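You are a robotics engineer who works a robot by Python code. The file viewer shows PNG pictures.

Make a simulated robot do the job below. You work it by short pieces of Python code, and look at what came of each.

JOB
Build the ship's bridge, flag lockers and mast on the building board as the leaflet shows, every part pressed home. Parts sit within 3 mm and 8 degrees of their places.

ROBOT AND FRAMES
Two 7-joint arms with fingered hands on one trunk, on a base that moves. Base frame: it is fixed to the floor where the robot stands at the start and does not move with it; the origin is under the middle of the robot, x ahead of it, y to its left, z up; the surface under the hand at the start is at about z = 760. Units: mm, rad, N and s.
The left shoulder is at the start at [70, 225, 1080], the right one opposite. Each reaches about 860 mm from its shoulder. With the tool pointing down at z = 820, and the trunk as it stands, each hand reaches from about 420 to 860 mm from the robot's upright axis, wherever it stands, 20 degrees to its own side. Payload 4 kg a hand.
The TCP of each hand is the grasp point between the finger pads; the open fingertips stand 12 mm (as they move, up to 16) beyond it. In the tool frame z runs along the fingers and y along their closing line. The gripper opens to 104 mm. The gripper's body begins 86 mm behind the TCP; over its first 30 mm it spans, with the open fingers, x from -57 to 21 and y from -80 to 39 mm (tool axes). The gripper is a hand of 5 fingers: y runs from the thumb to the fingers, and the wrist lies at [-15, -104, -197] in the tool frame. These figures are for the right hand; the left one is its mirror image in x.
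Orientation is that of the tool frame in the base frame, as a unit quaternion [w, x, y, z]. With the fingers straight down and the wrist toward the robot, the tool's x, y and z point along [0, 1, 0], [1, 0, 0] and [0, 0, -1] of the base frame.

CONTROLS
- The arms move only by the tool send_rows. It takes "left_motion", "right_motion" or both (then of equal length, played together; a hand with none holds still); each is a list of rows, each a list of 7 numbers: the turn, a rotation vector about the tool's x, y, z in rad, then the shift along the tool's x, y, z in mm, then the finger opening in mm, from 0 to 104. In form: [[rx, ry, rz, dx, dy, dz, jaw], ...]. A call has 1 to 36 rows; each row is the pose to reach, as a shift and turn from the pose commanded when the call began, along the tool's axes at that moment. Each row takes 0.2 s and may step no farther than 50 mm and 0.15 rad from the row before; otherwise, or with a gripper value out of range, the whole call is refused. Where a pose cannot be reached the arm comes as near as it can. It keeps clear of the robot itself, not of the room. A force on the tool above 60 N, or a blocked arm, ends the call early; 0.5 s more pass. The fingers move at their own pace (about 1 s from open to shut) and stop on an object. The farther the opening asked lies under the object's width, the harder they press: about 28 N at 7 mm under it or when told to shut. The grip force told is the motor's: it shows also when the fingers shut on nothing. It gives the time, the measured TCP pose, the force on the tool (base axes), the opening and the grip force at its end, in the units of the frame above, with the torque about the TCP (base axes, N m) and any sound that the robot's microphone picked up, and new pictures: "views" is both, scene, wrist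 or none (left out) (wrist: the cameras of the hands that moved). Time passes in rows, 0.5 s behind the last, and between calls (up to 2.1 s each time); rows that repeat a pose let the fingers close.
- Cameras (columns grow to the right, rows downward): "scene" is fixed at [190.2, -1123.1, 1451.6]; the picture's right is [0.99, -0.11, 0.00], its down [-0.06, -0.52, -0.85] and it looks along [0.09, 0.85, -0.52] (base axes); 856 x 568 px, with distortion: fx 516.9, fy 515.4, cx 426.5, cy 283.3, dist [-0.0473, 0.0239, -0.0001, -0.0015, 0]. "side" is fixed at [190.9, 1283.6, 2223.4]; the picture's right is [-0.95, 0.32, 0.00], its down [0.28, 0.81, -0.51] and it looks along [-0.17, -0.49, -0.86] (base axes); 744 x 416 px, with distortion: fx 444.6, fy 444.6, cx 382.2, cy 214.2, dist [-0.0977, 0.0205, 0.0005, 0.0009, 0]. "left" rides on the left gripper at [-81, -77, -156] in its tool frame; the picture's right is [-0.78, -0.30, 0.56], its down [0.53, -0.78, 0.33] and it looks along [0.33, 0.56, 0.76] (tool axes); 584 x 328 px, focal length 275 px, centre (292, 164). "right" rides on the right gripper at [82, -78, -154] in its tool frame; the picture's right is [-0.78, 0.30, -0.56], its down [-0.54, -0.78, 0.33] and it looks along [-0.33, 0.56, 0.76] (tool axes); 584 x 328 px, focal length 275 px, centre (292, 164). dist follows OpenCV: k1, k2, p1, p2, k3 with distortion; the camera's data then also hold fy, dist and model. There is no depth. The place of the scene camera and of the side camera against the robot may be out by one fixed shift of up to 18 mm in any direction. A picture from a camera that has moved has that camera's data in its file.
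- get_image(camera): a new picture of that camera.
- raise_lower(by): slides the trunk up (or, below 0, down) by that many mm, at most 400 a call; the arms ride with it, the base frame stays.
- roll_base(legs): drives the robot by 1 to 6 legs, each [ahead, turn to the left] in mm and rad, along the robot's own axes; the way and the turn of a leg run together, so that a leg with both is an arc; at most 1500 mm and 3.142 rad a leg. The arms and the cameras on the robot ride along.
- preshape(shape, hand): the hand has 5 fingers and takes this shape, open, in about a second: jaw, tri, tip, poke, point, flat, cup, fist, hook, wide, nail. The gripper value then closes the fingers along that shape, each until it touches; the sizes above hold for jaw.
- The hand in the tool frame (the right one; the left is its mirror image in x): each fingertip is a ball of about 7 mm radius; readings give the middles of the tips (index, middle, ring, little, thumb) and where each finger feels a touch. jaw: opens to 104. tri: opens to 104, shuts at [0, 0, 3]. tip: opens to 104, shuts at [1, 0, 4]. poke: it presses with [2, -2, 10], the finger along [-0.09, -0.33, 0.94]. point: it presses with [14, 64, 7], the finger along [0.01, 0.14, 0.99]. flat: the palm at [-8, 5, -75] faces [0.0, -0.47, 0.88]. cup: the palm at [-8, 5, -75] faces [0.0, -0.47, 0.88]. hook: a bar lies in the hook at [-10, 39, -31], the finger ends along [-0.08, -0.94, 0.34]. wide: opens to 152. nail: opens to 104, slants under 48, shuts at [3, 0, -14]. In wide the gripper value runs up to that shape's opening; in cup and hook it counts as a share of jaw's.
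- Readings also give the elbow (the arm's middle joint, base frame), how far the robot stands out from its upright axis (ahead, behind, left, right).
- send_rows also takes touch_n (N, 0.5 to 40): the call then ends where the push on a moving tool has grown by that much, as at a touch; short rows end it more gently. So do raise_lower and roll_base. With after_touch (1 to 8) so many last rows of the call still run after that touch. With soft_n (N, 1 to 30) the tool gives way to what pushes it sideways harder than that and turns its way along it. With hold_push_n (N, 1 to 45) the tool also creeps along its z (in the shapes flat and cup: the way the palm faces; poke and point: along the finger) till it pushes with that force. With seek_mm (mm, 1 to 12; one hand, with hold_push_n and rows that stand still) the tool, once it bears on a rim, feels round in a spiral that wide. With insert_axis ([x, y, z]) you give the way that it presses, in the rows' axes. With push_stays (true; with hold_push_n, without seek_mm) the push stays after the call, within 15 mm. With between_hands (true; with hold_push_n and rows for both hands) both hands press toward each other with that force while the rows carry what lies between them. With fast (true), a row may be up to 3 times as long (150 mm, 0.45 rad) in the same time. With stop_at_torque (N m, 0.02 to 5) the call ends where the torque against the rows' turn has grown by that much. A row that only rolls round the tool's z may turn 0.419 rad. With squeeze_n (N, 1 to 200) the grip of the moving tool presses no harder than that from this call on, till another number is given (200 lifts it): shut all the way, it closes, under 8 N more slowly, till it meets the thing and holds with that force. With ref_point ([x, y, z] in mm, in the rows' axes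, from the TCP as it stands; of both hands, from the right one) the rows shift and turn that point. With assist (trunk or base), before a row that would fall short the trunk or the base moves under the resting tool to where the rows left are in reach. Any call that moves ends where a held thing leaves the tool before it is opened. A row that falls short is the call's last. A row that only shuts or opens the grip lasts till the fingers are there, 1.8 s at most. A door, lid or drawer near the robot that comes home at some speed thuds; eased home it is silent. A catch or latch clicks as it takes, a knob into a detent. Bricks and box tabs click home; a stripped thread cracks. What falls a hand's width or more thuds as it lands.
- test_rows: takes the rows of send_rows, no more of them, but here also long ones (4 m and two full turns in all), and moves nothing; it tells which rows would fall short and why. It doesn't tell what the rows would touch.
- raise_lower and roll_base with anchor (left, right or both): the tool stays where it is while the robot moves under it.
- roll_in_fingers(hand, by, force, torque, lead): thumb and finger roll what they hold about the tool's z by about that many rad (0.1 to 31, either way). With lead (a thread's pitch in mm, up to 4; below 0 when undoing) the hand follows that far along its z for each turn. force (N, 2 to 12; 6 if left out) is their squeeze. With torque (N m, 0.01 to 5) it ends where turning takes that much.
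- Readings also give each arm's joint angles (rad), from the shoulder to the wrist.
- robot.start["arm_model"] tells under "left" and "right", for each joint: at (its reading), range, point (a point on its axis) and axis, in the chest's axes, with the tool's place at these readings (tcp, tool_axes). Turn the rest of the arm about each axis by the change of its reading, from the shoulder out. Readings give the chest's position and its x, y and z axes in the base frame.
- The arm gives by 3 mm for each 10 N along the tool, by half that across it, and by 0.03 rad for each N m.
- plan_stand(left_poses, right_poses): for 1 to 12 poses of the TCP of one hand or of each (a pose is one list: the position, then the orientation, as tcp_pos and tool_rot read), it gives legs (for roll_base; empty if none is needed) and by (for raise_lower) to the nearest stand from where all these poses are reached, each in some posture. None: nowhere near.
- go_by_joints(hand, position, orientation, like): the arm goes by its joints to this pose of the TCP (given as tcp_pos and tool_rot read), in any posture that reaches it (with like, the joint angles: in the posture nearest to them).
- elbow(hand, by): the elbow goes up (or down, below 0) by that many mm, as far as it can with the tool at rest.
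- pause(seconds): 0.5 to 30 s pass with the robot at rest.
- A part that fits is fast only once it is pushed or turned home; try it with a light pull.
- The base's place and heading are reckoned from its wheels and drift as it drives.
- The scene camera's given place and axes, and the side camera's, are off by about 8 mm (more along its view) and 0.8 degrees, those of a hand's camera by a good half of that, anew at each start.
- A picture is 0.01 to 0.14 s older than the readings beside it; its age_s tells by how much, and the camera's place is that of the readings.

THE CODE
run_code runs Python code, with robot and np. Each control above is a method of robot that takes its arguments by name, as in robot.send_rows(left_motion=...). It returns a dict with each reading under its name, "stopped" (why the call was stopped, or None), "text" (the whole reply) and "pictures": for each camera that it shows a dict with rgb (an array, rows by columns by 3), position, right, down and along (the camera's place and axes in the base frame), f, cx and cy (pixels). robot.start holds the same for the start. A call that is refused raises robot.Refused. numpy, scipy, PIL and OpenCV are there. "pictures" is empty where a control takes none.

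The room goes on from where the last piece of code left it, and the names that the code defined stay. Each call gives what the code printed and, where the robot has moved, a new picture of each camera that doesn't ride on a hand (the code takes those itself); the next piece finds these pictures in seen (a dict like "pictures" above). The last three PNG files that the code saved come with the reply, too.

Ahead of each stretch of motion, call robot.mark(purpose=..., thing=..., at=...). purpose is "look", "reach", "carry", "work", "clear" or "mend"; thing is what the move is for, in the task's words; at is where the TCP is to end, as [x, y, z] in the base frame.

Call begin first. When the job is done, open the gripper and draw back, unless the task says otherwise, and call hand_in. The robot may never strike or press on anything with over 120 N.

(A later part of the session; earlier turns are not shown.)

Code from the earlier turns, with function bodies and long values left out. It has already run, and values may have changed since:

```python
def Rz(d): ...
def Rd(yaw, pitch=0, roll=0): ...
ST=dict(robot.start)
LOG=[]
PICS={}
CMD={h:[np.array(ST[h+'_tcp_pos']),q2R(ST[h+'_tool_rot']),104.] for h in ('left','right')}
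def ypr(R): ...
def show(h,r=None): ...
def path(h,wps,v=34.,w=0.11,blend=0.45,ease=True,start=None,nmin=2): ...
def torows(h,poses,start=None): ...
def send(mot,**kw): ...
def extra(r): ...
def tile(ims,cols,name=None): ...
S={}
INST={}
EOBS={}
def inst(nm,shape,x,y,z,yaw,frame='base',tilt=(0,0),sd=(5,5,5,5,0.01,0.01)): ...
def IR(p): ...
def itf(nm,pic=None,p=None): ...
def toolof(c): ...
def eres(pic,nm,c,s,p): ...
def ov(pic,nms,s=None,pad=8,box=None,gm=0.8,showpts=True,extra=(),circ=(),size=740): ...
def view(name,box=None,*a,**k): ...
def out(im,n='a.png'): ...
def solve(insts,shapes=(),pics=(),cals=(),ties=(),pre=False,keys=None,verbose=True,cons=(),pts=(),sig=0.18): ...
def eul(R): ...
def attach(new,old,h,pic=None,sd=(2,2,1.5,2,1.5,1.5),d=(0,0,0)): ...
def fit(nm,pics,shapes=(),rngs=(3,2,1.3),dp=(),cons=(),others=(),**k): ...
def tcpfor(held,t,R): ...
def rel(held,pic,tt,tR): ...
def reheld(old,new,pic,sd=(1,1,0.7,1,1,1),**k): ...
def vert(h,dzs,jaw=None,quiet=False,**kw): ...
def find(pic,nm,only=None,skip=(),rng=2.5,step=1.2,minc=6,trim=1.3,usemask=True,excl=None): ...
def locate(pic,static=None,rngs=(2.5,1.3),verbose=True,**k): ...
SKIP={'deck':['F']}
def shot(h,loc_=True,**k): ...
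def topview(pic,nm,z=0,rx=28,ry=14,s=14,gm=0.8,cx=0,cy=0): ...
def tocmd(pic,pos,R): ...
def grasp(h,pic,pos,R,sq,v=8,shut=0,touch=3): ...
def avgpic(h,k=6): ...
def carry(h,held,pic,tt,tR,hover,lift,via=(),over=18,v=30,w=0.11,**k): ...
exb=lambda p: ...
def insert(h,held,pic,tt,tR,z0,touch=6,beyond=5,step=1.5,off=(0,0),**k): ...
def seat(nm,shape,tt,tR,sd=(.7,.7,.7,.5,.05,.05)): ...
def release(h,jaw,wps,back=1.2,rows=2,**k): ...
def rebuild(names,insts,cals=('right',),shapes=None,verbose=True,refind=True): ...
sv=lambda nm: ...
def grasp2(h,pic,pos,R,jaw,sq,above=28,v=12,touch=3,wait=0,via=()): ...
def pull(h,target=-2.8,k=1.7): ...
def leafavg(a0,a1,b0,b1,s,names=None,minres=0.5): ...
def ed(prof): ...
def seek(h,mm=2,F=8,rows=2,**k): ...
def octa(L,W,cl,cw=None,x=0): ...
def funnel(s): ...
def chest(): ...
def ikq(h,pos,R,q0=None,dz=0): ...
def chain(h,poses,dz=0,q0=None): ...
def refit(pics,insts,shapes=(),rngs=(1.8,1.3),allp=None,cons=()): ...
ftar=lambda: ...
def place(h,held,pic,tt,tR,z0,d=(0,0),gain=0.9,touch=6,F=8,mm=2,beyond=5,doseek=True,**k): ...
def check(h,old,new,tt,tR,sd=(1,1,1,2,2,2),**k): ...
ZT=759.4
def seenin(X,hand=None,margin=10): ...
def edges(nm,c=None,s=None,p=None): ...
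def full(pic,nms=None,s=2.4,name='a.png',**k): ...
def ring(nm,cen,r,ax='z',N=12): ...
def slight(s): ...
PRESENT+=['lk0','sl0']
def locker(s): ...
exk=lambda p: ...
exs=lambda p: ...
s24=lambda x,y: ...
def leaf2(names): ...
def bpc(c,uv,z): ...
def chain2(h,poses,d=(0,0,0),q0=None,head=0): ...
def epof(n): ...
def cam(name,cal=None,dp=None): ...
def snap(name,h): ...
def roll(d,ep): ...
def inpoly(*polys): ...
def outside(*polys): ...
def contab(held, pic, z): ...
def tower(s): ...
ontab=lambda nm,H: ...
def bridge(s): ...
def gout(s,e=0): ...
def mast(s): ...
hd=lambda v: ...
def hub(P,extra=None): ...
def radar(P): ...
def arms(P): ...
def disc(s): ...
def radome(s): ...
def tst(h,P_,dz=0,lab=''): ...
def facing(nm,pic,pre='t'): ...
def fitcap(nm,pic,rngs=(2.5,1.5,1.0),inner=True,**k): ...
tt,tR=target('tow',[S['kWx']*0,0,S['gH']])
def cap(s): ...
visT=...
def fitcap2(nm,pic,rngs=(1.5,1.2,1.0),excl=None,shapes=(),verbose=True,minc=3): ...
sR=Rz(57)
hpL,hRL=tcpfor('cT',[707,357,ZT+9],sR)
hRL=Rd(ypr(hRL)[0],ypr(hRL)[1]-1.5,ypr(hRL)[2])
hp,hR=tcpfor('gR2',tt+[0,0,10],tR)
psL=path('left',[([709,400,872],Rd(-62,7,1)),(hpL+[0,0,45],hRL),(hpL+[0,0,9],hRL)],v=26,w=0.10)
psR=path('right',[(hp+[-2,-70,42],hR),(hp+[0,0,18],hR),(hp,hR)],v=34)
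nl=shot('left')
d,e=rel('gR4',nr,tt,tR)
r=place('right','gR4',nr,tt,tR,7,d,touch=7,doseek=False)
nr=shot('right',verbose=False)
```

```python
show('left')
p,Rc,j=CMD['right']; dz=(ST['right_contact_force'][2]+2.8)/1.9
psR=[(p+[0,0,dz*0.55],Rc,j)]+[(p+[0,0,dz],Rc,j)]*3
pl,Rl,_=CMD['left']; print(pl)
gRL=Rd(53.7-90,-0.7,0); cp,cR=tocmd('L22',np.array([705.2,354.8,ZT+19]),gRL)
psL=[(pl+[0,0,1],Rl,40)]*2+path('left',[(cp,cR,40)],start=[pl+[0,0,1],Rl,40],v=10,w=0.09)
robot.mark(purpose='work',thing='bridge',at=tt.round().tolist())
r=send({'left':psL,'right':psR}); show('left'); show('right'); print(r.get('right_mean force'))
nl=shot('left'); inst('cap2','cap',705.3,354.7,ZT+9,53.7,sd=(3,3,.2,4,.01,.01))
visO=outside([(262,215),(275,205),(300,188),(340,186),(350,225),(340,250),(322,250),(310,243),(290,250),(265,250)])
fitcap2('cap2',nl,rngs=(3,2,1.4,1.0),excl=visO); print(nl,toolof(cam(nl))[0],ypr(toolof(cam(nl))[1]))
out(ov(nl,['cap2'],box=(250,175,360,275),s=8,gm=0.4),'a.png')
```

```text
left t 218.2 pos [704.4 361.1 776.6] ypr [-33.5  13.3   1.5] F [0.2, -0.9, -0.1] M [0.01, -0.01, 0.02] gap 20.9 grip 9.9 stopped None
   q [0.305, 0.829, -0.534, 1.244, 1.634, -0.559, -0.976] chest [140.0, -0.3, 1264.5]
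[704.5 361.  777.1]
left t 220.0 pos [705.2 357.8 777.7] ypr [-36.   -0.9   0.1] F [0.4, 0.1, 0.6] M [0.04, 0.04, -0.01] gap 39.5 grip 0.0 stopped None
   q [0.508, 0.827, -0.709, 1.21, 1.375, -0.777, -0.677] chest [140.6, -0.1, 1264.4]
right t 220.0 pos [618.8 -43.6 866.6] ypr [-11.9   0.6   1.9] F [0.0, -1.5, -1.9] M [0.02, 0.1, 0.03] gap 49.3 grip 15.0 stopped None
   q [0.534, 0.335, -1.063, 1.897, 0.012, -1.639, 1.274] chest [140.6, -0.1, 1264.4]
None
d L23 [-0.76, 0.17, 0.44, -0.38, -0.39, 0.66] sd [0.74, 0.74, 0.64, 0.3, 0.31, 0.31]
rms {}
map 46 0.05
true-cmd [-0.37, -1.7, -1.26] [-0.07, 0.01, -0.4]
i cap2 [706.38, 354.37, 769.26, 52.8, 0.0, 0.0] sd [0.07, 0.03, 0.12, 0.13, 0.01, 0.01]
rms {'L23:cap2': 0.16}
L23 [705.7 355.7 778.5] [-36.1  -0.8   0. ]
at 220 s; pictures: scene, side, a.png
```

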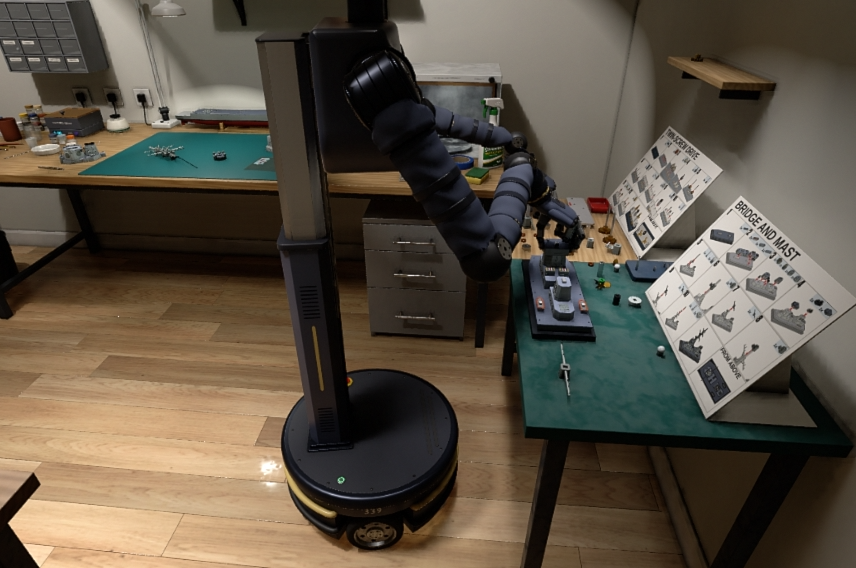

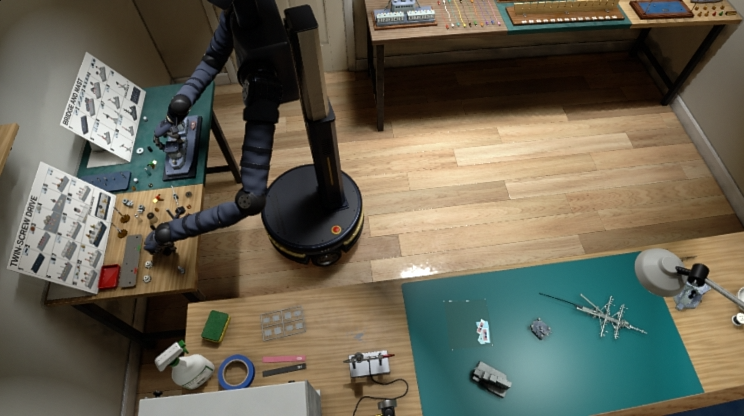

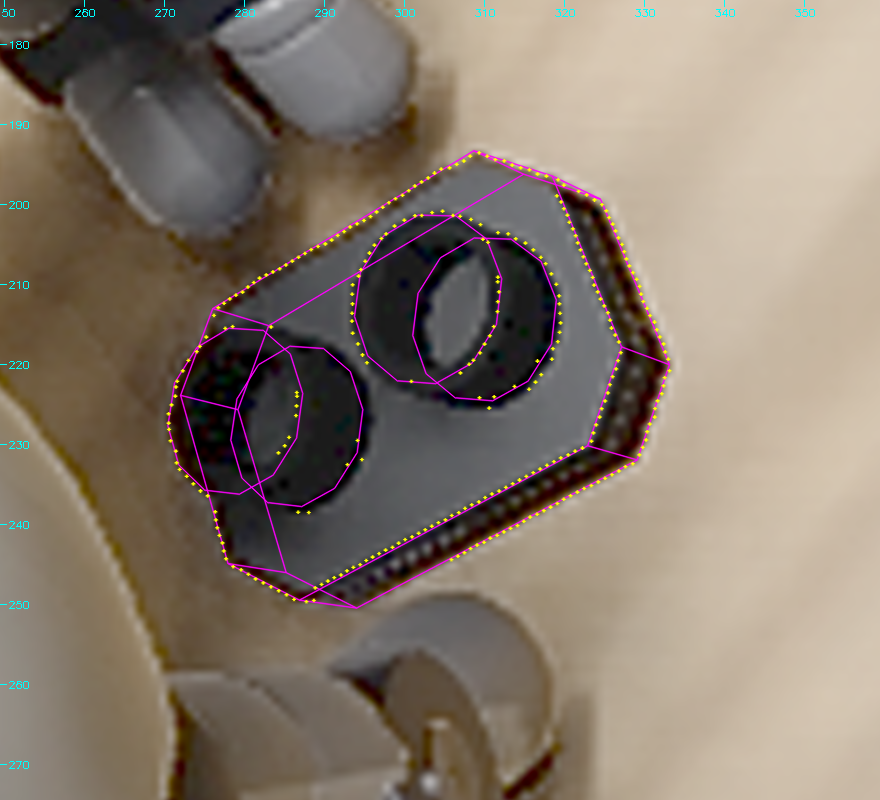

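```python
seat('brg','brg',tt,tR); SKIP['tow']=['W']; print(PRESENT)
INST['cap2']['sd'][2]=2
for rg in (1.2,1.0):
    find('L23','cap2',rng=rg,trim=0.7,minc=3,skip=['s'],usemask=False,excl=visO,step=0.9)
    solve(['cap2','cap0'],['cL','cW','cc','cH','cpr','cpx','cph'],keys=[('L23','cap2'),('L15','cap0')],cons=[ontab('cap2','cH'),ontab('cap0','cH')],verbose=rg==1.0)
t,R=itf('cap2'); gRL=Rd(eul(R)[0]-90,-0.7,0); gpL=np.r_[t[:2],ZT+13.0]+gRL@np.array([0,0.8,0])
cp,cR=tocmd('L23',gpL,gRL)
robot.mark(purpose='reach',thing='funnel cap',at=gpL.round().tolist())
r=send({'left':[(cp+[0,0,dz],cR,40) for dz in (4,2,0.5,-1,-2,-3,-4)]},touch_n=6); show('left'); print(r.get('left_touch'))
```

```text
['deck', 'fdh', 'boatP', 'boatS', 'adh', 'fun', 'lkS', 'sl', 'lkP', 'tow', 'brg']
i cap2 [706.75, 354.5, 768.54, 52.79, -0.0, 0.0] sd [0.15, 0.04, 0.24, 0.11, 0.01, 0.01]
i cap0 [710.79, 459.61, 768.59, -3.55, -0.0, 0.0] sd [0.13, 0.11, 0.27, 0.21, 0.01, 0.01]
cL=41.7(0.1) cW=27.8(0.1) cc=5.8(0.1) cH=9.2(0.1) cpr=7.5(0.0) cpx=10.0(0.0) cph=8.7(0.1) 
rms {'L23:cap2': 0.12, 'L15:cap0': 0.08}
left t 221.9 pos [707.3 354.5 771.5] ypr [-36.9  -0.2   0.2] F [-0.5, -0.9, 4.8] M [-0.07, -0.07, -0.03] gap 40.6 grip 0.1 stopped None
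   q [0.506, 0.805, -0.702, 1.175, 1.401, -0.766, -0.74] chest [140.2, -0.7, 1264.4]
[[-13.1, 27.3, 11.5], [11.9, 24.8, 12.1], None, None, None]
at 222 s; pictures: scene, side
```

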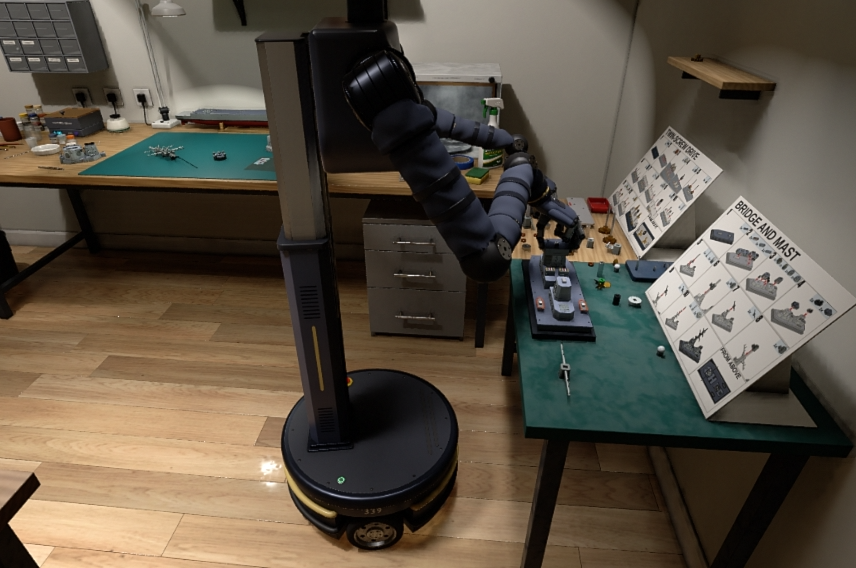

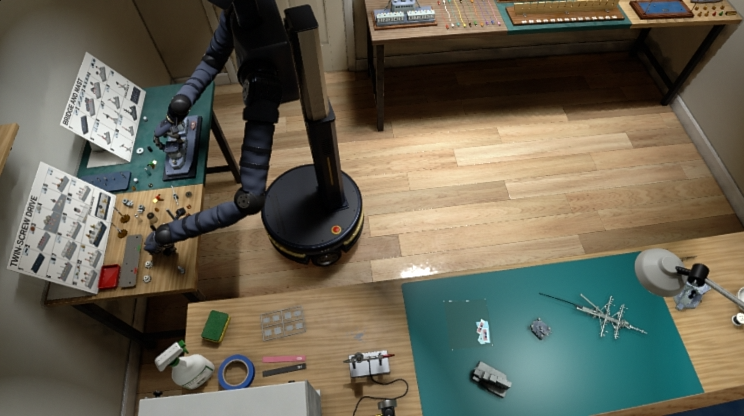

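```python
p,Rc,_=CMD['left']; y_,pi_,ro_=ypr(Rc); R2=Rd(y_,pi_+1.5,ro_); p2=p-[0,0,1.3]
r=send({'left':[(p2,R2,40),(p2,R2,40),(p2,R2,0),(p2,R2,0)]},squeeze_n=12); show('left'); extra(r); print(ST['left_fingertips'],r.get('left_touch'))
nl=shot('left'); print(nl,toolof(cam(nl))[0],ypr(toolof(cam(nl))[1])); attach('cL3','cap2','left',nl,sd=(2,2,0.6,3,1.5,1.5))
visC=outside([(262,218),(274,213),(287,204),(304,188),(332,190),(342,225),(334,242),(316,244),(308,232),(285,238),(262,243)])
fitcap2('cL3',nl,rngs=(2.5,2,1.4,1.0),excl=visC); print(itf('cL3',cam(nl))[0],eul(itf('cL3',cam(nl))[1]))
out(ov(nl,['cL3'],size=800,gm=0.4,pad=20),'a.png')
```

```text
left t 223.6 pos [706.9 355.8 772.1] ypr [-36.8   0.9   0.3] F [-0.3, 1.0, 7.4] M [0.03, 0.1, -0.01] gap 28.3 grip 11.6 stopped None
   q [0.492, 0.806, -0.689, 1.176, 1.417, -0.75, -0.761] chest [139.0, -2.3, 1263.7]
  >> left joints allow a turn about the tool's z of: [0.873, -2.967]
  >> heard: pop
[[-7.8, 20.8, 5.0], [8.7, 20.5, 2.7], [25.4, -6.4, -65.0], [35.9, -7.5, -70.2], [0.1, -18.2, 2.2]] [[-9.8, 17.5, 6.3], [7.4, 15.7, 3.0], None, None, [-2.5, -15.6, 4.9]]
d L24 [-0.26, -0.62, -0.87, -0.11, -0.99, -0.55] sd [0.74, 0.73, 0.63, 0.29, 0.31, 0.31]
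rms {}
map 49 0.05
true-cmd [-0.32, -2.43, 2.89] [0.21, 0.11, -0.1]
L24 [707.5 353.3 771.2] [-36.9   0.9   0.3]
i cL3 [0.99, -0.37, -2.53, 83.49, 4.27, 2.08] sd [0.09, 0.1, 0.19, 0.18, 0.18, 0.25]
rms {'L24:cL3': 0.38}
[708.1 352.4 768.7] [46.5  3.9  1.2]
at 224 s; pictures: scene, side, a.png
```

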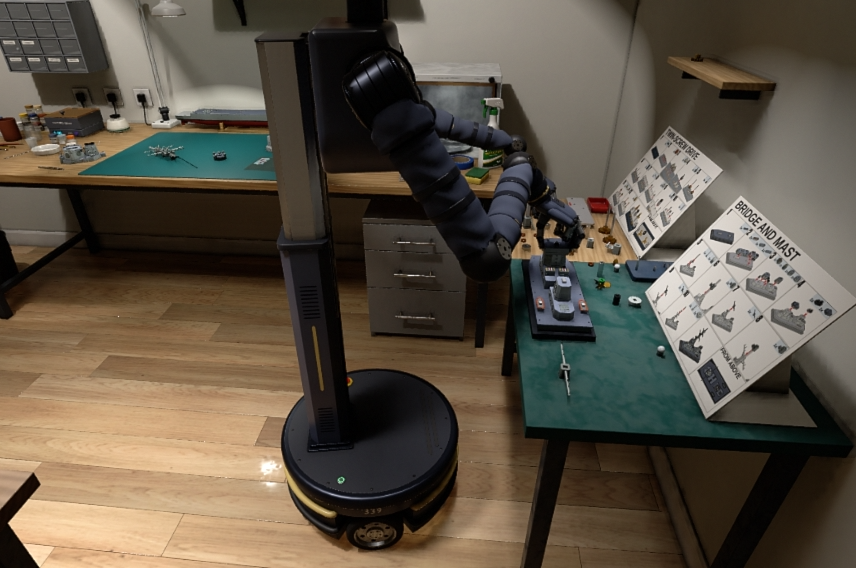

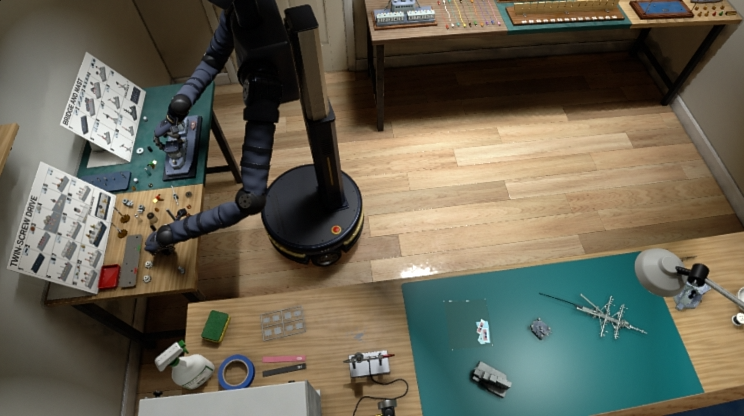

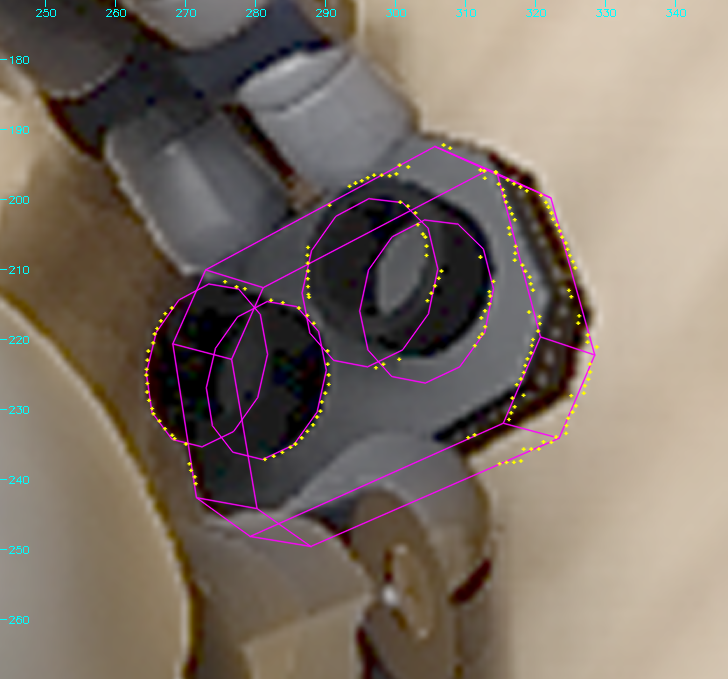

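```python
show('right'); print(r['text'])
for L in LOG[-5:]: print(L['time'],L['right_tcp_pos'],L['right_contact_force'],L.get('right_mean force'),L['right_moment'],L['chest position'])
PRESENT.remove('brg'); PRESENT.append('gR5'); nr=shot('right',static=['deck','fdh','adh']); PRESENT.remove('gR5'); PRESENT.append('brg'); reheld('gR5','gR6',nr,minc=4,sd=(1,1,1,2,2,2)); PICS[nr]['present'].remove('gR5'); d2,e2=rel('gR6',nr,tt,tR); print(nr)
bx=(150,140,340,290)
tile([ov('R57',['gR5','tow','fdh'],box=bx,s=4,gm=0.6,showpts=False),ov(nr,['gR6','tow','fdh'],box=bx,s=4,gm=0.6,showpts=False),view('R57',bx,4,gm=0.6),view(nr,bx,4,gm=0.6)],2,'a.png')
```

```text
right t 223.6 pos [618.  -43.5 866.8] ypr [-11.8   0.7   1.9] F [0.1, -0.7, -1.0] M [-0.03, 0.04, -0.01] gap 49.3 grip 15.0 stopped None
   q [0.536, 0.332, -1.063, 1.899, 0.009, -1.641, 1.274] chest [139.0, -2.3, 1263.7]
time: 223.6
left_tcp_pos: [706.9, 355.8, 772.1]
left_tool_rot: [0.006, 0.894, 0.448, 0.006]
left_contact_force: [-0.3, 1.0, 7.4]
left_mean force: [-0.7, 0.47, 7.34]
left_moment: [0.03, 0.1, -0.01]
left_finger_gap: 28.3
left_grip_force: 11.6
left_shape: tri
left_fingertips: [[-7.8, 20.8, 5.0], [8.7, 20.5, 2.7], [25.4, -6.4, -65.0], [35.9, -7.5, -70.2], [0.1, -18.2, 2.2]]
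left_touch: [[-9.8, 17.5, 6.3], [7.4, 15.7, 3.0], -, -, [-2.5, -15.6, 4.9]]
left_joint angles: [0.492, 0.806, -0.689, 1.176, 1.417, -0.75, -0.761]
left_elbow: [332.8, 451.4, 1064.5]
right_tcp_pos: [618.0, -43.5, 866.8]
right_tool_rot: [-0.006, 0.776, 0.631, 0.017]
right_contact_force: [0.1, -0.7, -1.0]
right_mean force: [0.17, -0.5, -1.08]
right_moment: [-0.03, 0.04, -0.01]
right_finger_gap: 49.3
right_grip_force: 15.0
right_shape: tri
right_fingertips: [[8.6, 31.0, 4.2], [-8.5, 32.0, 3.8], [-25.0, -4.0, -66.0], [-37.0, -6.6, -70.1], [-0.9, -33.6, 3.1]]
right_touch: [[9.5, 27.1, 3.8], [-8.2, 27.8, 4.7], -, -, [-1.4, -28.8, 3.1]]
right_joint angles: [0.536, 0.332, -1.063, 1.899, 0.009, -1.641, 1.274]
right_elbow: [379.6, -317.0, 997.3]
left joints allow a turn about the tool's z of: [0.873, -2.967]
trunk travel left (down, up): [-759.0, 181.0]
robot x, y, heading: [141.1, -1.7, 0.002]
stands out: [624.0, 270.0, 531.0, 387.0]
chest position: [139.0, -2.3, 1263.7]
chest axes: [[1.0, 0.0015, 0.0007], [-0.0015, 1.0, 0.0006], [-0.0007, -0.0006, 1.0]]
heard: pop
215.9 [619.2, -44.7, 874.5] [-0.7, 0.1, -0.1] None [0.0, 0.02, -0.02] [140.3, -0.3, 1264.4]
218.2 [619.7, -44.0, 865.2] [0.3, -0.9, 5.2] None [0.01, 0.09, -0.01] [140.0, -0.3, 1264.5]
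220.0 [618.8, -43.6, 866.6] [0.0, -1.5, -1.9] None [0.02, 0.1, 0.03] [140.6, -0.1, 1264.4]
221.9 [618.7, -43.6, 866.7] [-0.5, -1.4, -2.2] None [-0.04, 0.11, -0.02] [140.2, -0.7, 1264.4]
223.6 [618.0, -43.5, 866.8] [0.1, -0.7, -1.0] [0.17, -0.5, -1.08] [-0.03, 0.04, -0.01] [139.0, -2.3, 1263.7]
d R58 [-1.08, -0.51, 0.37, -0.01, 0.41, 0.26] sd [0.42, 0.3, 0.23, 0.1, 0.09, 0.11]
rms {'R58:deck': 0.05, 'R58:fdh': 0.07, 'R58:adh': 0.1}
map 95 0.03
true-cmd [0.96, -0.41, -1.46] [-0.38, -0.24, -0.07]
i gR6 [0.69, 0.95, 2.49, 90.87, 2.25, 0.7] sd [0.07, 0.06, 0.16, 0.09, 0.14, 0.15]
rms {'R58:gR6': 0.08}
part - target (target axes): [-0.28, 0.02, 0.33] yaw,pitch,roll [0.2, 0.33, -0.1]
R58
at 224 s; pictures: a.png
```

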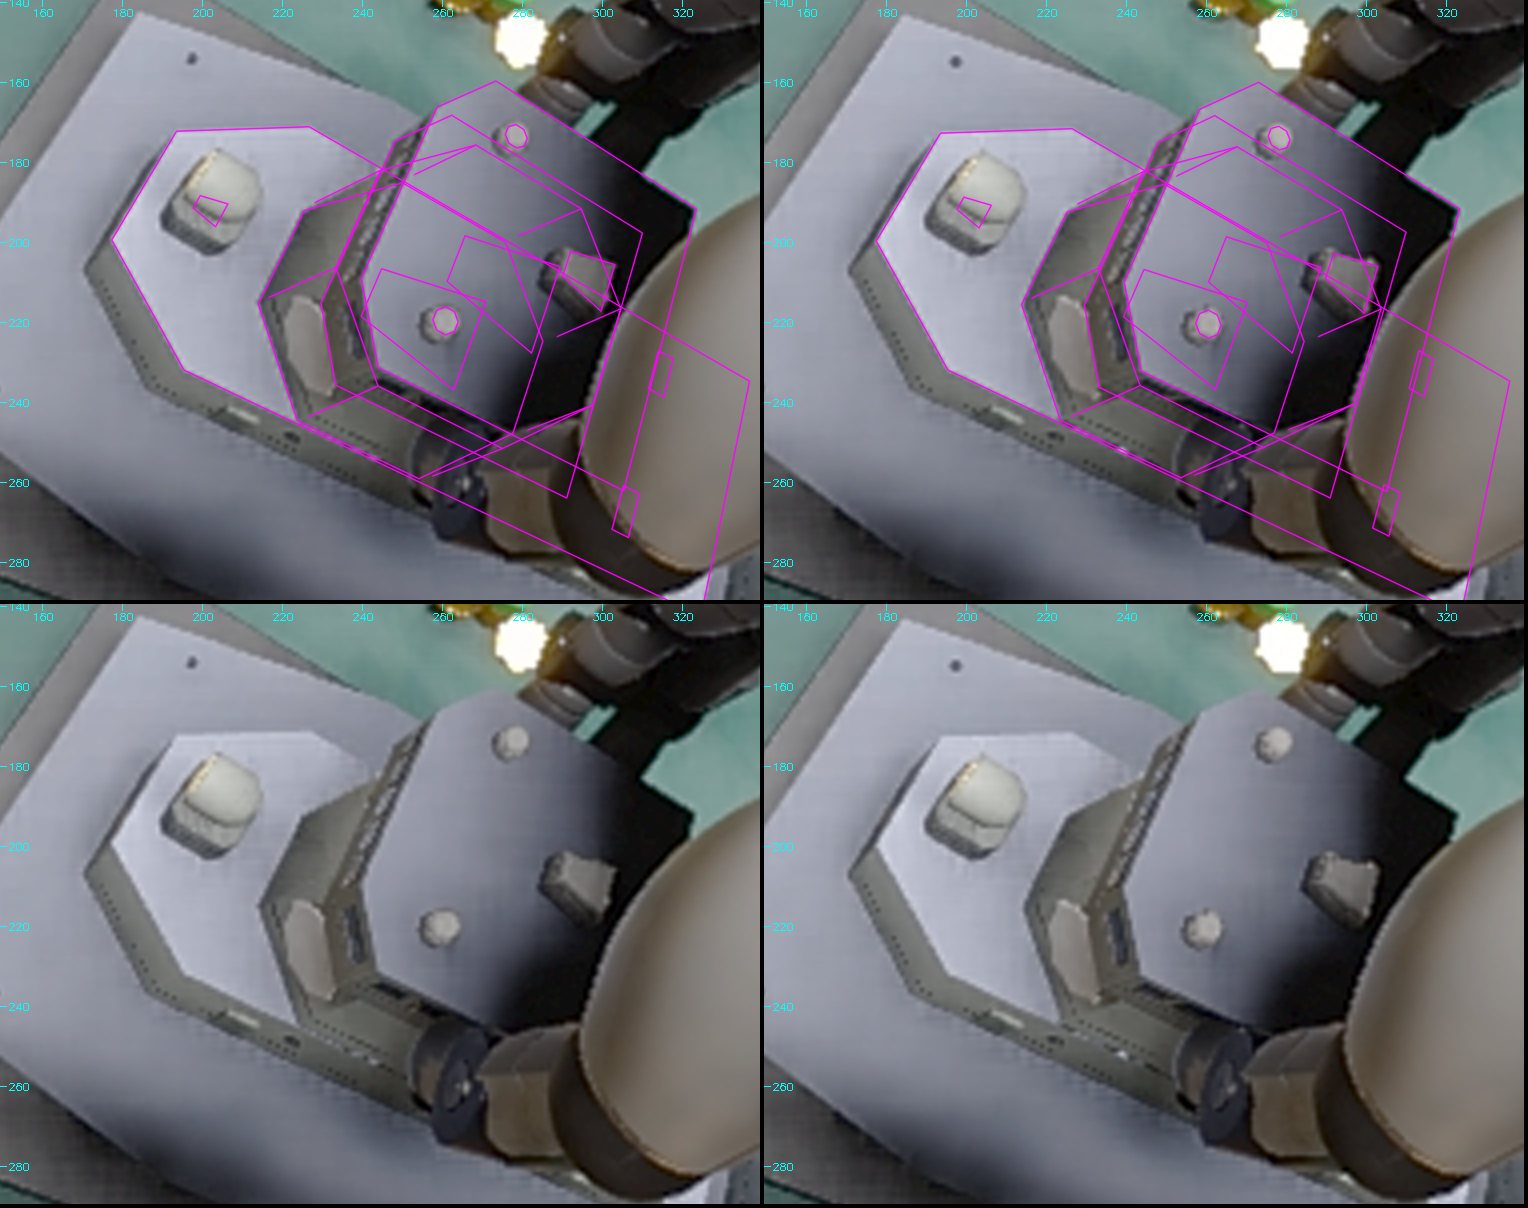

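```python
def rise(pic,nms,pres,**k):
    PICS[pic]['present']=list(pres); locate(pic,static=['deck','adh'],verbose=False); o={}
    for nm in nms:
        I=INST[nm]; INST['_t']=dict(I,p=I['p'].copy(),p0=I['p'].copy(),sd=np.array([.01,.01,3,.01,.01,.01]))
        PICS[pic]['present']=[x for x in pres if x!=nm]
        fit('_t',[pic],rngs=(1.5,1.0),**k) if 0 else [ (find(pic,'_t',rng=rg,minc=4),solve(['_t'],keys=[(pic,'_t')],verbose=False)) for rg in (1.5,1.0)]
        a=INST['_t']['p'][2]-I['p'][2]
        INST['_t']['sd']=np.array([1,1,1,1,1,1.]); [ (find(pic,'_t',rng=rg,minc=4),solve(['_t'],keys=[(pic,'_t')],verbose=False)) for rg in (1.0,)]
        print(pic,nm,'dz only %.2f'%a,'free',np.round(INST['_t']['p']-I['p'],2).tolist()); del EOBS[(pic,'_t')]
    PICS[pic]['present']=list(pres)
for p_ in ['R55','R56']: 
    PICS[p_]['present']=[x for x in PRESENT if x!='brg']
for p_ in ['R57','R58']: rise(p_,['fdh','tow','brg'],PRESENT)
rise('R56',['fdh','tow'],[x for x in PRESENT if x!='brg']+['gR4'])
```

```text
R57 fdh dz only 0.15 free [0.03, 0.01, 0.09, -0.01, 0.12, 0.19]
R57 tow dz only 0.08 free [0.25, -0.65, -1.88, 0.05, -0.67, -0.5]
R57 brg dz only 0.54 free [0.51, -0.55, -0.9, -0.25, 0.17, 0.53]
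R58 fdh dz only 0.22 free [-0.04, 0.02, 0.24, -0.1, 0.17, 0.27]
R58 tow dz only 1.00 free [0.05, -0.49, -0.49, 0.41, -0.74, -0.78]
R58 brg dz only 0.78 free [-0.04, -0.3, 0.4, 0.18, 0.27, -0.2]
R56 fdh dz only 0.05 free [-0.1, -0.05, 0.01, -0.19, 0.21, -0.07]
R56 tow dz only 0.04 free [0.34, -0.43, -1.24, 0.34, -0.43, -0.11]
at 224 s; pictures: none, as the robot has not moved
```

```python
robot.mark(purpose='mend',thing='tower and bridge',at=[618,-43,875])
p,Rc,j=CMD['right']; psR=[(p+[0,0,dz],Rc,j) for dz in (1,2.5,4.5,6.5,7.5)]
pl,Rl,_=CMD['left']; psL=[(pl+[0,0,dz],Rl,0) for dz in (2,5,9,14,16)]
r=send({'left':psL,'right':psR}); show('left'); show('right'); extra(r); print(ST['left_fingertips'],r.get('left_touch'))
nl=shot('left',verbose=False); res=[]
for yw in (86,90,94):
  for dx in (-1,1,3):
    p=np.array([dx,0.3,-2.7,yw,0,0.5]); INST['cL4']=dict(INST['cL3'],p=p.copy(),p0=p.copy(),sd=np.array([2,2,1,4,3,3]))
    fitcap2('cL4',nl,rngs=(2.5,2,1.4,1.0),excl=visC,verbose=False); e=eres(nl,'cL4',cam(nl),S,INST['cL4']['p']); res.append((np.mean(np.minimum(e**2,.5)),len(e),INST['cL4']['p'].copy()))
b=min(res,key=lambda b:b[0]); print(nl,b); INST['cL4']['p']=b[2]; fitcap2('cL4',nl,rngs=(1.0,),excl=visC)
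PRESENT.remove('brg'); PRESENT.remove('tow'); PRESENT.append('gR6')
attach('wR','tow','right','R57'); INST['wR']['p'][:]=np.r_[INST['gR6']['p'][:3]+IR(INST['gR6']['p'])@[0,0,-S['gH']],INST['gR6']['p'][3:]]; PRESENT.append('wR')
nr=shot('right'); PRESENT.remove('gR6'); PRESENT.remove('wR'); reheld('gR6','gR7',nr,minc=4); reheld('wR','wR2',nr,minc=4,sd=(.5,.5,.5,.5,.5,.5)); print(nr)
d,e=rel('gR7',nr,tt,tR); tw,tRw=itf('tow'); dw,ew=rel('wR2',nr,tw,tRw)
tile([ov(nl,['cL4'],size=620,gm=0.4,pad=20),ov(nr,['gR7','wR2','fdh'],box=(150,140,340,290),s=4,gm=0.6)],2,'a.png')
```

```text
left t 225.1 pos [708.4 355.4 783.7] ypr [-36.8   0.9   0.3] F [-0.9, -0.7, -0.7] M [-0.02, 0.01, 0.02] gap 20.8 grip 12.3 stopped None
   q [0.494, 0.831, -0.688, 1.22, 1.405, -0.764, -0.721] chest [139.6, -1.0, 1263.8]
right t 225.1 pos [619.6 -43.7 874.4] ypr [-11.8   0.7   1.9] F [-0.4, -0.5, -0.1] M [0.02, 0.0, 0.02] gap 49.3 grip 15.2 stopped None
   q [0.543, 0.333, -1.054, 1.918, 0.017, -1.662, 1.265] chest [139.6, -1.0, 1263.8]
  >> left joints allow a turn about the tool's z of: [1.047, -3.142]
  >> right joints allow a turn about the tool's z of: [0.698, -4.363]
[[-8.1, 16.7, 2.3], [9.2, 15.8, 3.7], [24.6, -4.7, -66.1], [36.8, -5.7, -71.0], [0.4, -13.9, 1.3]] [[-8.7, 11.4, 4.2], [9.4, 10.6, 3.6], None, None, [3.9, -15.0, 9.0]]
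L25 (np.float64(0.10800005640559376), 198, array([ 0.2,  2.4, -5.9, 93.2, -5.4, -1.1]))
i cL4 [0.14, 2.4, -5.86, 93.3, -5.41, -0.93] sd [0.1, 0.09, 0.2, 0.18, 0.23, 0.21]
rms {'L25:cL4': 0.29}
d R59 [-0.71, 0.04, 0.73, -0.74, 0.3, 0.45] sd [0.38, 0.31, 0.23, 0.1, 0.1, 0.11]
rms {'R59:deck': 0.05, 'R59:fdh': 0.07, 'R59:adh': 0.06}
map 96 0.03
true-cmd [1.21, -0.92, -1.09] [-0.38, -0.29, -0.09]
i gR7 [0.64, 0.91, 2.71, 90.74, 1.4, 0.97] sd [0.07, 0.06, 0.16, 0.09, 0.14, 0.14]
rms {'R59:gR7': 0.09}
i wR2 [0.53, 0.4, -16.19, 91.23, 0.12, 0.16] sd [0.18, 0.1, 0.36, 0.15, 0.13, 0.29]
rms {'R59:wR2': 0.17}
R59
part - target (target axes): [-0.77, -0.27, 8.42] yaw,pitch,roll [0.09, -0.5, 0.23]
part - target (target axes): [-0.65, -0.4, 7.4] yaw,pitch,roll [0.6, -1.78, -0.61]
at 225 s; pictures: scene, side, a.png
```

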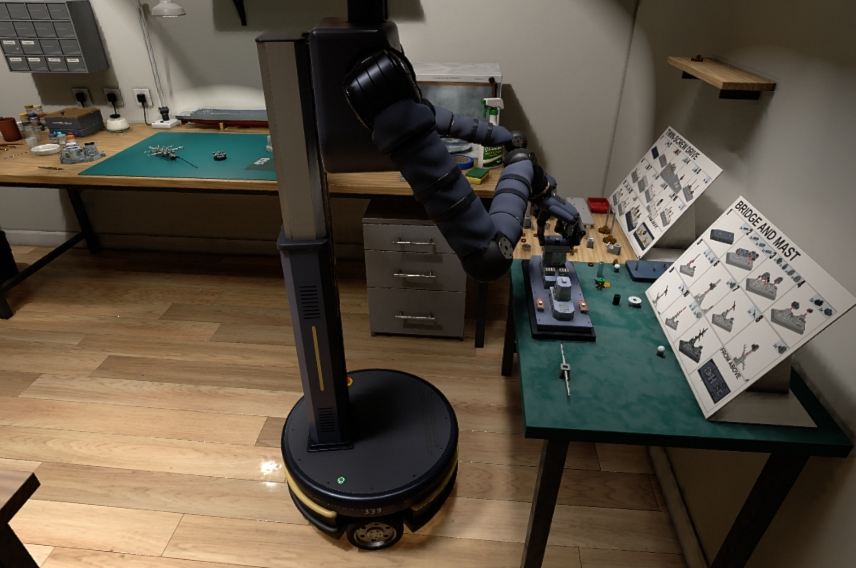

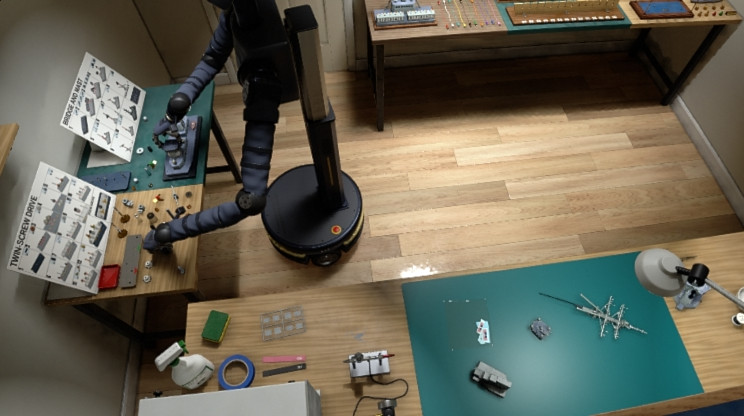

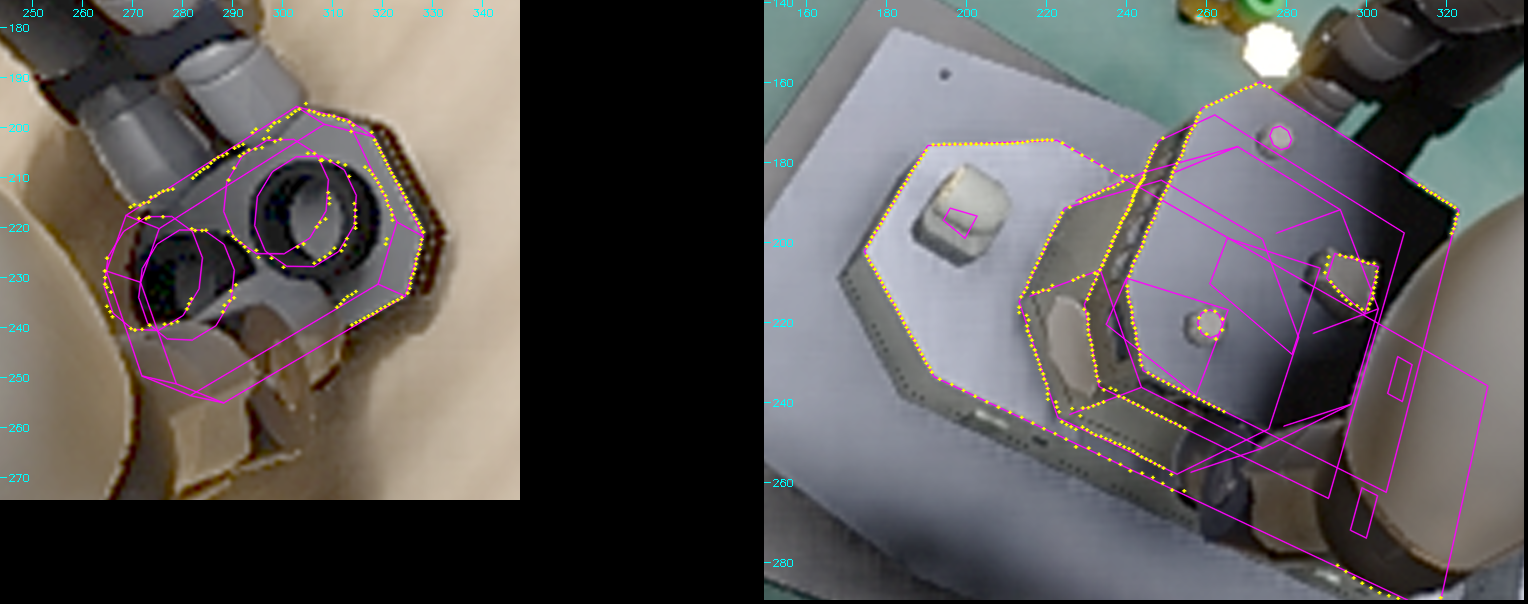

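```python
robot.mark(purpose='work',thing='tower and bridge',at=[619,-43,865])
r=vert('right',[-2,-4,-5.5,-7,-8.5,-10,-11.2,-12.4,-13.4],touch_n=8); show('right')
PRESENT.extend(['gR7','wR2']); nr=shot('right',verbose=False); PRESENT.remove('gR7'); PRESENT.remove('wR2'); PRESENT.extend(['tow','brg']); print(nr)
rise(nr,['fdh','tow','brg'],PRESENT)
```

```text
right t 227.6 pos [619.9 -43.2 865.7] F [-0.4, -1.2, 1.2] mean None M [0.0, 0.05, -0.01] gap 49.6 grip 14.8
  >> stopped in row 9 (right hand): the force on the tool changed by as much as was asked; the commanded pose now lies on the row's line, as far along as the tool got
right t 227.6 pos [619.9 -43.2 865.7] ypr [-11.8   0.7   1.9] F [-0.4, -1.2, 1.2] M [0.0, 0.05, -0.01] gap 49.6 grip 14.8 stopped stopped in row 9 (right hand): the force on the tool changed by as much as was asked; the commanded pose now lies on the row's line, as far along as the tool got
   q [0.531, 0.332, -1.058, 1.895, 0.005, -1.635, 1.271] chest [139.1, -1.1, 1263.8]
R60
R60 fdh dz only 0.15 free [-0.08, 0.0, 0.23, -0.05, 0.09, 0.18]
R60 tow dz only -0.02 free [0.02, -0.4, -1.19, 0.63, -0.78, -0.83]
R60 brg dz only 0.25 free [0.38, -0.39, -0.8, 0.08, 0.09, 0.38]
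at 228 s; pictures: scene, side
```

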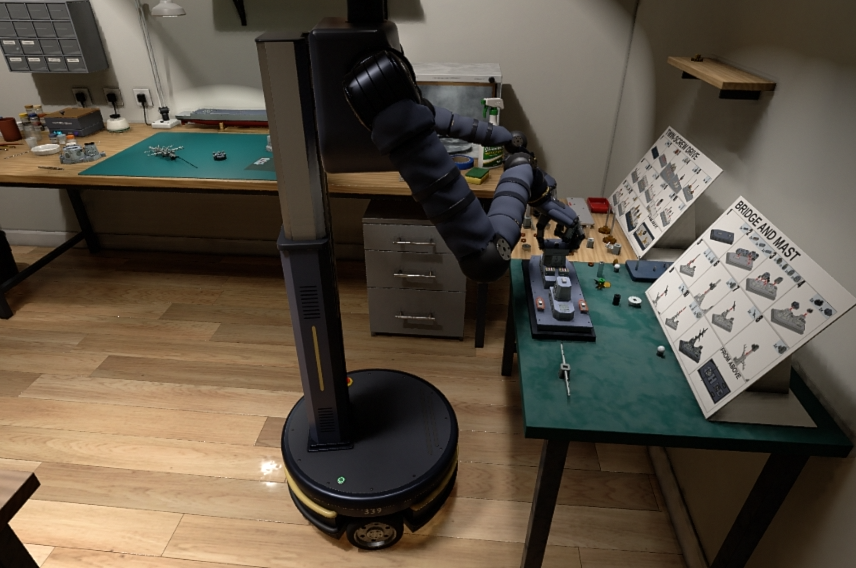

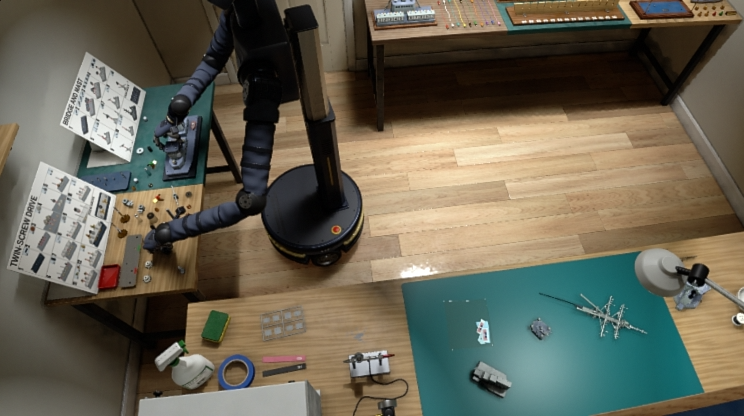

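```python
print([l for l in r['text'].split('\n') if 'heard' in l or 'stopped' in l])
for L in LOG:
    hs=[l for l in L['text'].split('\n') if l.startswith('heard')]
    if hs:
        h='right' if 'right_touch' in L and L['time']<160 or L['time']>214 and L['time']!=223.6 else 'left'
        print(L['time'],hs,h,L[h+'_contact_force'],L[h+'_moment'],str(L['stopped'])[:40])
```

```text
["stopped in row 9 (right hand): the force on the tool changed by as much as was asked; the commanded pose now lies on the row's line, as far along as the tool got"]
27.4 ['heard: snap'] right [-0.2, -0.2, 1.5] [0.0, 0.12, -0.01] stopped in row 6 (right hand): the force
43.7 ['heard: snap'] right [0.5, 2.2, 3.8] [-0.03, -0.01, -0.06] None
73.2 ['heard: snap'] right [0.4, -0.9, 1.7] [0.01, 0.02, -0.02] stopped in row 8 (right hand): the force
96.1 ['heard: snap'] right [-0.5, -1.3, 0.8] [-0.02, 0.01, 0.0] stopped in row 2 (right hand): it sank a
114.7 ['heard: snap'] right [0.5, -1.4, 1.8] [-0.03, 0.05, -0.02] stopped in row 9 (right hand): the force
129.7 ['heard: snap'] right [-0.4, -1.0, 4.7] [0.02, 0.01, 0.03] None
152.1 ['heard: snap'] right [-0.7, -1.2, 1.7] [0.0, -0.05, -0.02] stopped in row 8 (right hand): the force
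173.6 ['heard: snap'] left [0.6, -2.5, 4.5] [0.01, -0.02, -0.01] None
191.7 ['heard: snap'] left [-0.1, 1.0, 1.6] [-0.01, 0.01, 0.02] stopped in row 10 (left hand): the force
218.2 ['heard: snap'] right [0.3, -0.9, 5.2] [0.01, 0.09, -0.01] None
223.6 ['heard: pop'] left [-0.3, 1.0, 7.4] [0.03, 0.1, -0.01] None
at 228 s; pictures: none, as the robot has not moved
```

```python
r=vert('right',[-1.5,-3,-4.2,-5.4,-6.2,-6.2,-6.2],touch_n=15); show('right'); print(r.get('right_touch'))
```

```text
right t 229.1 pos [619.8 -44.6 864.8] F [-1.2, -0.1, 10.6] mean [-0.7, -0.93, 9.86] M [0.02, 0.09, 0.01] gap 49.4 grip 15.1
right t 229.1 pos [619.8 -44.6 864.8] ypr [-11.7   1.    2.1] F [-1.2, -0.1, 10.6] M [0.02, 0.09, 0.01] gap 49.4 grip 15.1 stopped None
   q [0.525, 0.333, -1.058, 1.894, 0.002, -1.625, 1.271] chest [138.3, 0.2, 1263.5]
[[8.8, 26.7, 4.1], [-9.0, 26.7, 2.7], None, None, [-0.1, -29.2, 3.0]]
at 229 s; pictures: scene, side
```

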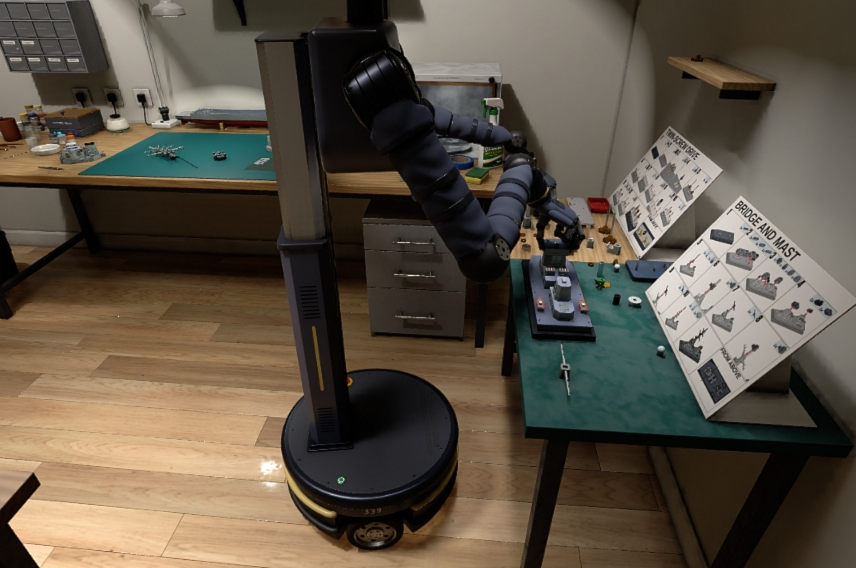

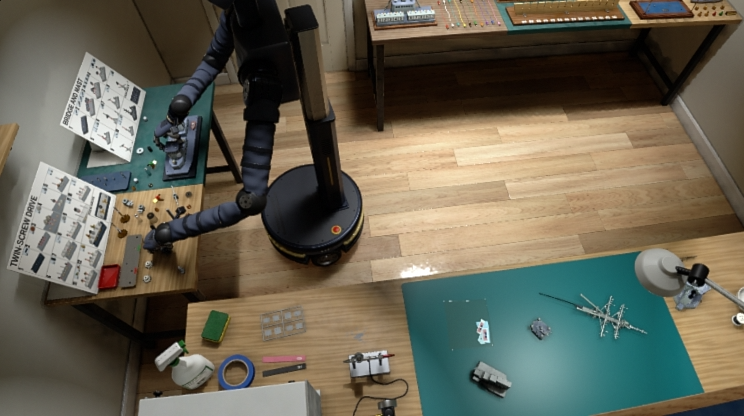

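```python
r=vert('right',[3,5.5,7.3,8.8,8.8,8.8]); show('right')
nr=shot('right',loc_=False); print(nr); rise(nr,['fdh','tow','brg'],PRESENT)
```

```text
right t 230.4 pos [620.2 -44.2 867.4] F [0.7, 0.2, -0.5] mean [0.2, -0.58, -0.49] M [-0.01, -0.01, 0.02] gap 49.4 grip 14.7
right t 230.4 pos [620.2 -44.2 867.4] ypr [-11.7   0.8   1.9] F [0.7, 0.2, -0.5] M [-0.01, -0.01, 0.02] gap 49.4 grip 14.7 stopped None
   q [0.531, 0.332, -1.054, 1.902, 0.005, -1.642, 1.265] chest [140.0, -0.4, 1263.5]
R61
R61 fdh dz only 0.22 free [0.11, -0.08, -0.09, -0.07, 0.37, -0.06]
R61 tow dz only 1.98 free [0.41, -0.48, 0.18, -0.0, -0.72, -0.42]
R61 brg dz only 2.02 free [0.28, -0.16, 1.54, -0.5, 0.3, 0.1]
at 230 s; pictures: scene, side
```

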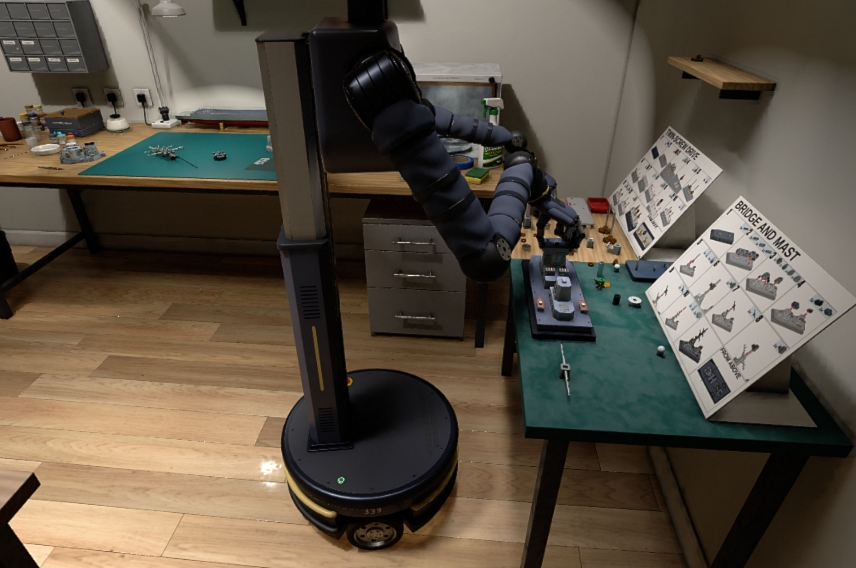

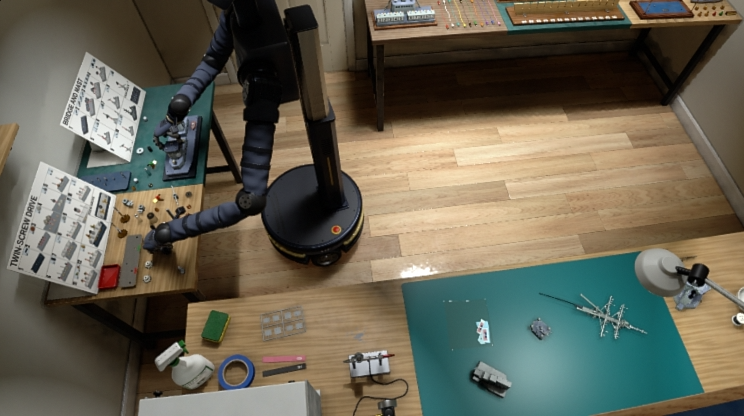

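```python
robot.mark(purpose='mend',thing='tower and bridge',at=[620,-44,893])
r=vert('right',[3,9,18,26,26,20,12,7]); show('right')
PRESENT.remove('brg'); PRESENT.remove('tow'); PRESENT.extend(['gR7','wR2']); nr=shot('right',verbose=False); PRESENT.remove('gR7'); PRESENT.remove('wR2')
reheld('gR7','gR8',nr,minc=4); d,e=rel('gR8',nr,tt,tR); print(nr)
t,R=itf('gR8',cam(nr)); print('tower bottom - key',tR.T@(t+R@[0,0,-S['gH']-S['wH']]-(tt-[0,0,S['gH']+S['wH']])))
```

```text
right t 232.5 pos [619.6 -43.4 874.6] F [-0.4, -0.8, -0.4] mean None M [-0.05, 0.03, 0.0] gap 49.6 grip 14.4
right t 232.5 pos [619.6 -43.4 874.6] ypr [-11.7   0.8   1.9] F [-0.4, -0.8, -0.4] M [-0.05, 0.03, 0.0] gap 49.6 grip 14.4 stopped None
   q [0.531, 0.325, -1.04, 1.916, 0.007, -1.663, 1.251] chest [139.9, -0.4, 1263.5]
i gR8 [0.49, 1.29, 2.73, 90.83, 0.97, 0.54] sd [0.07, 0.06, 0.16, 0.09, 0.14, 0.15]
rms {'R62:gR8': 0.09}
part - target (target axes): [0.11, -0.32, 8.37] yaw,pitch,roll [0.18, -0.91, -0.23]
R62
tower bottom - key [ 0.9 -0.5  8.4]
at 233 s; pictures: scene, side
```

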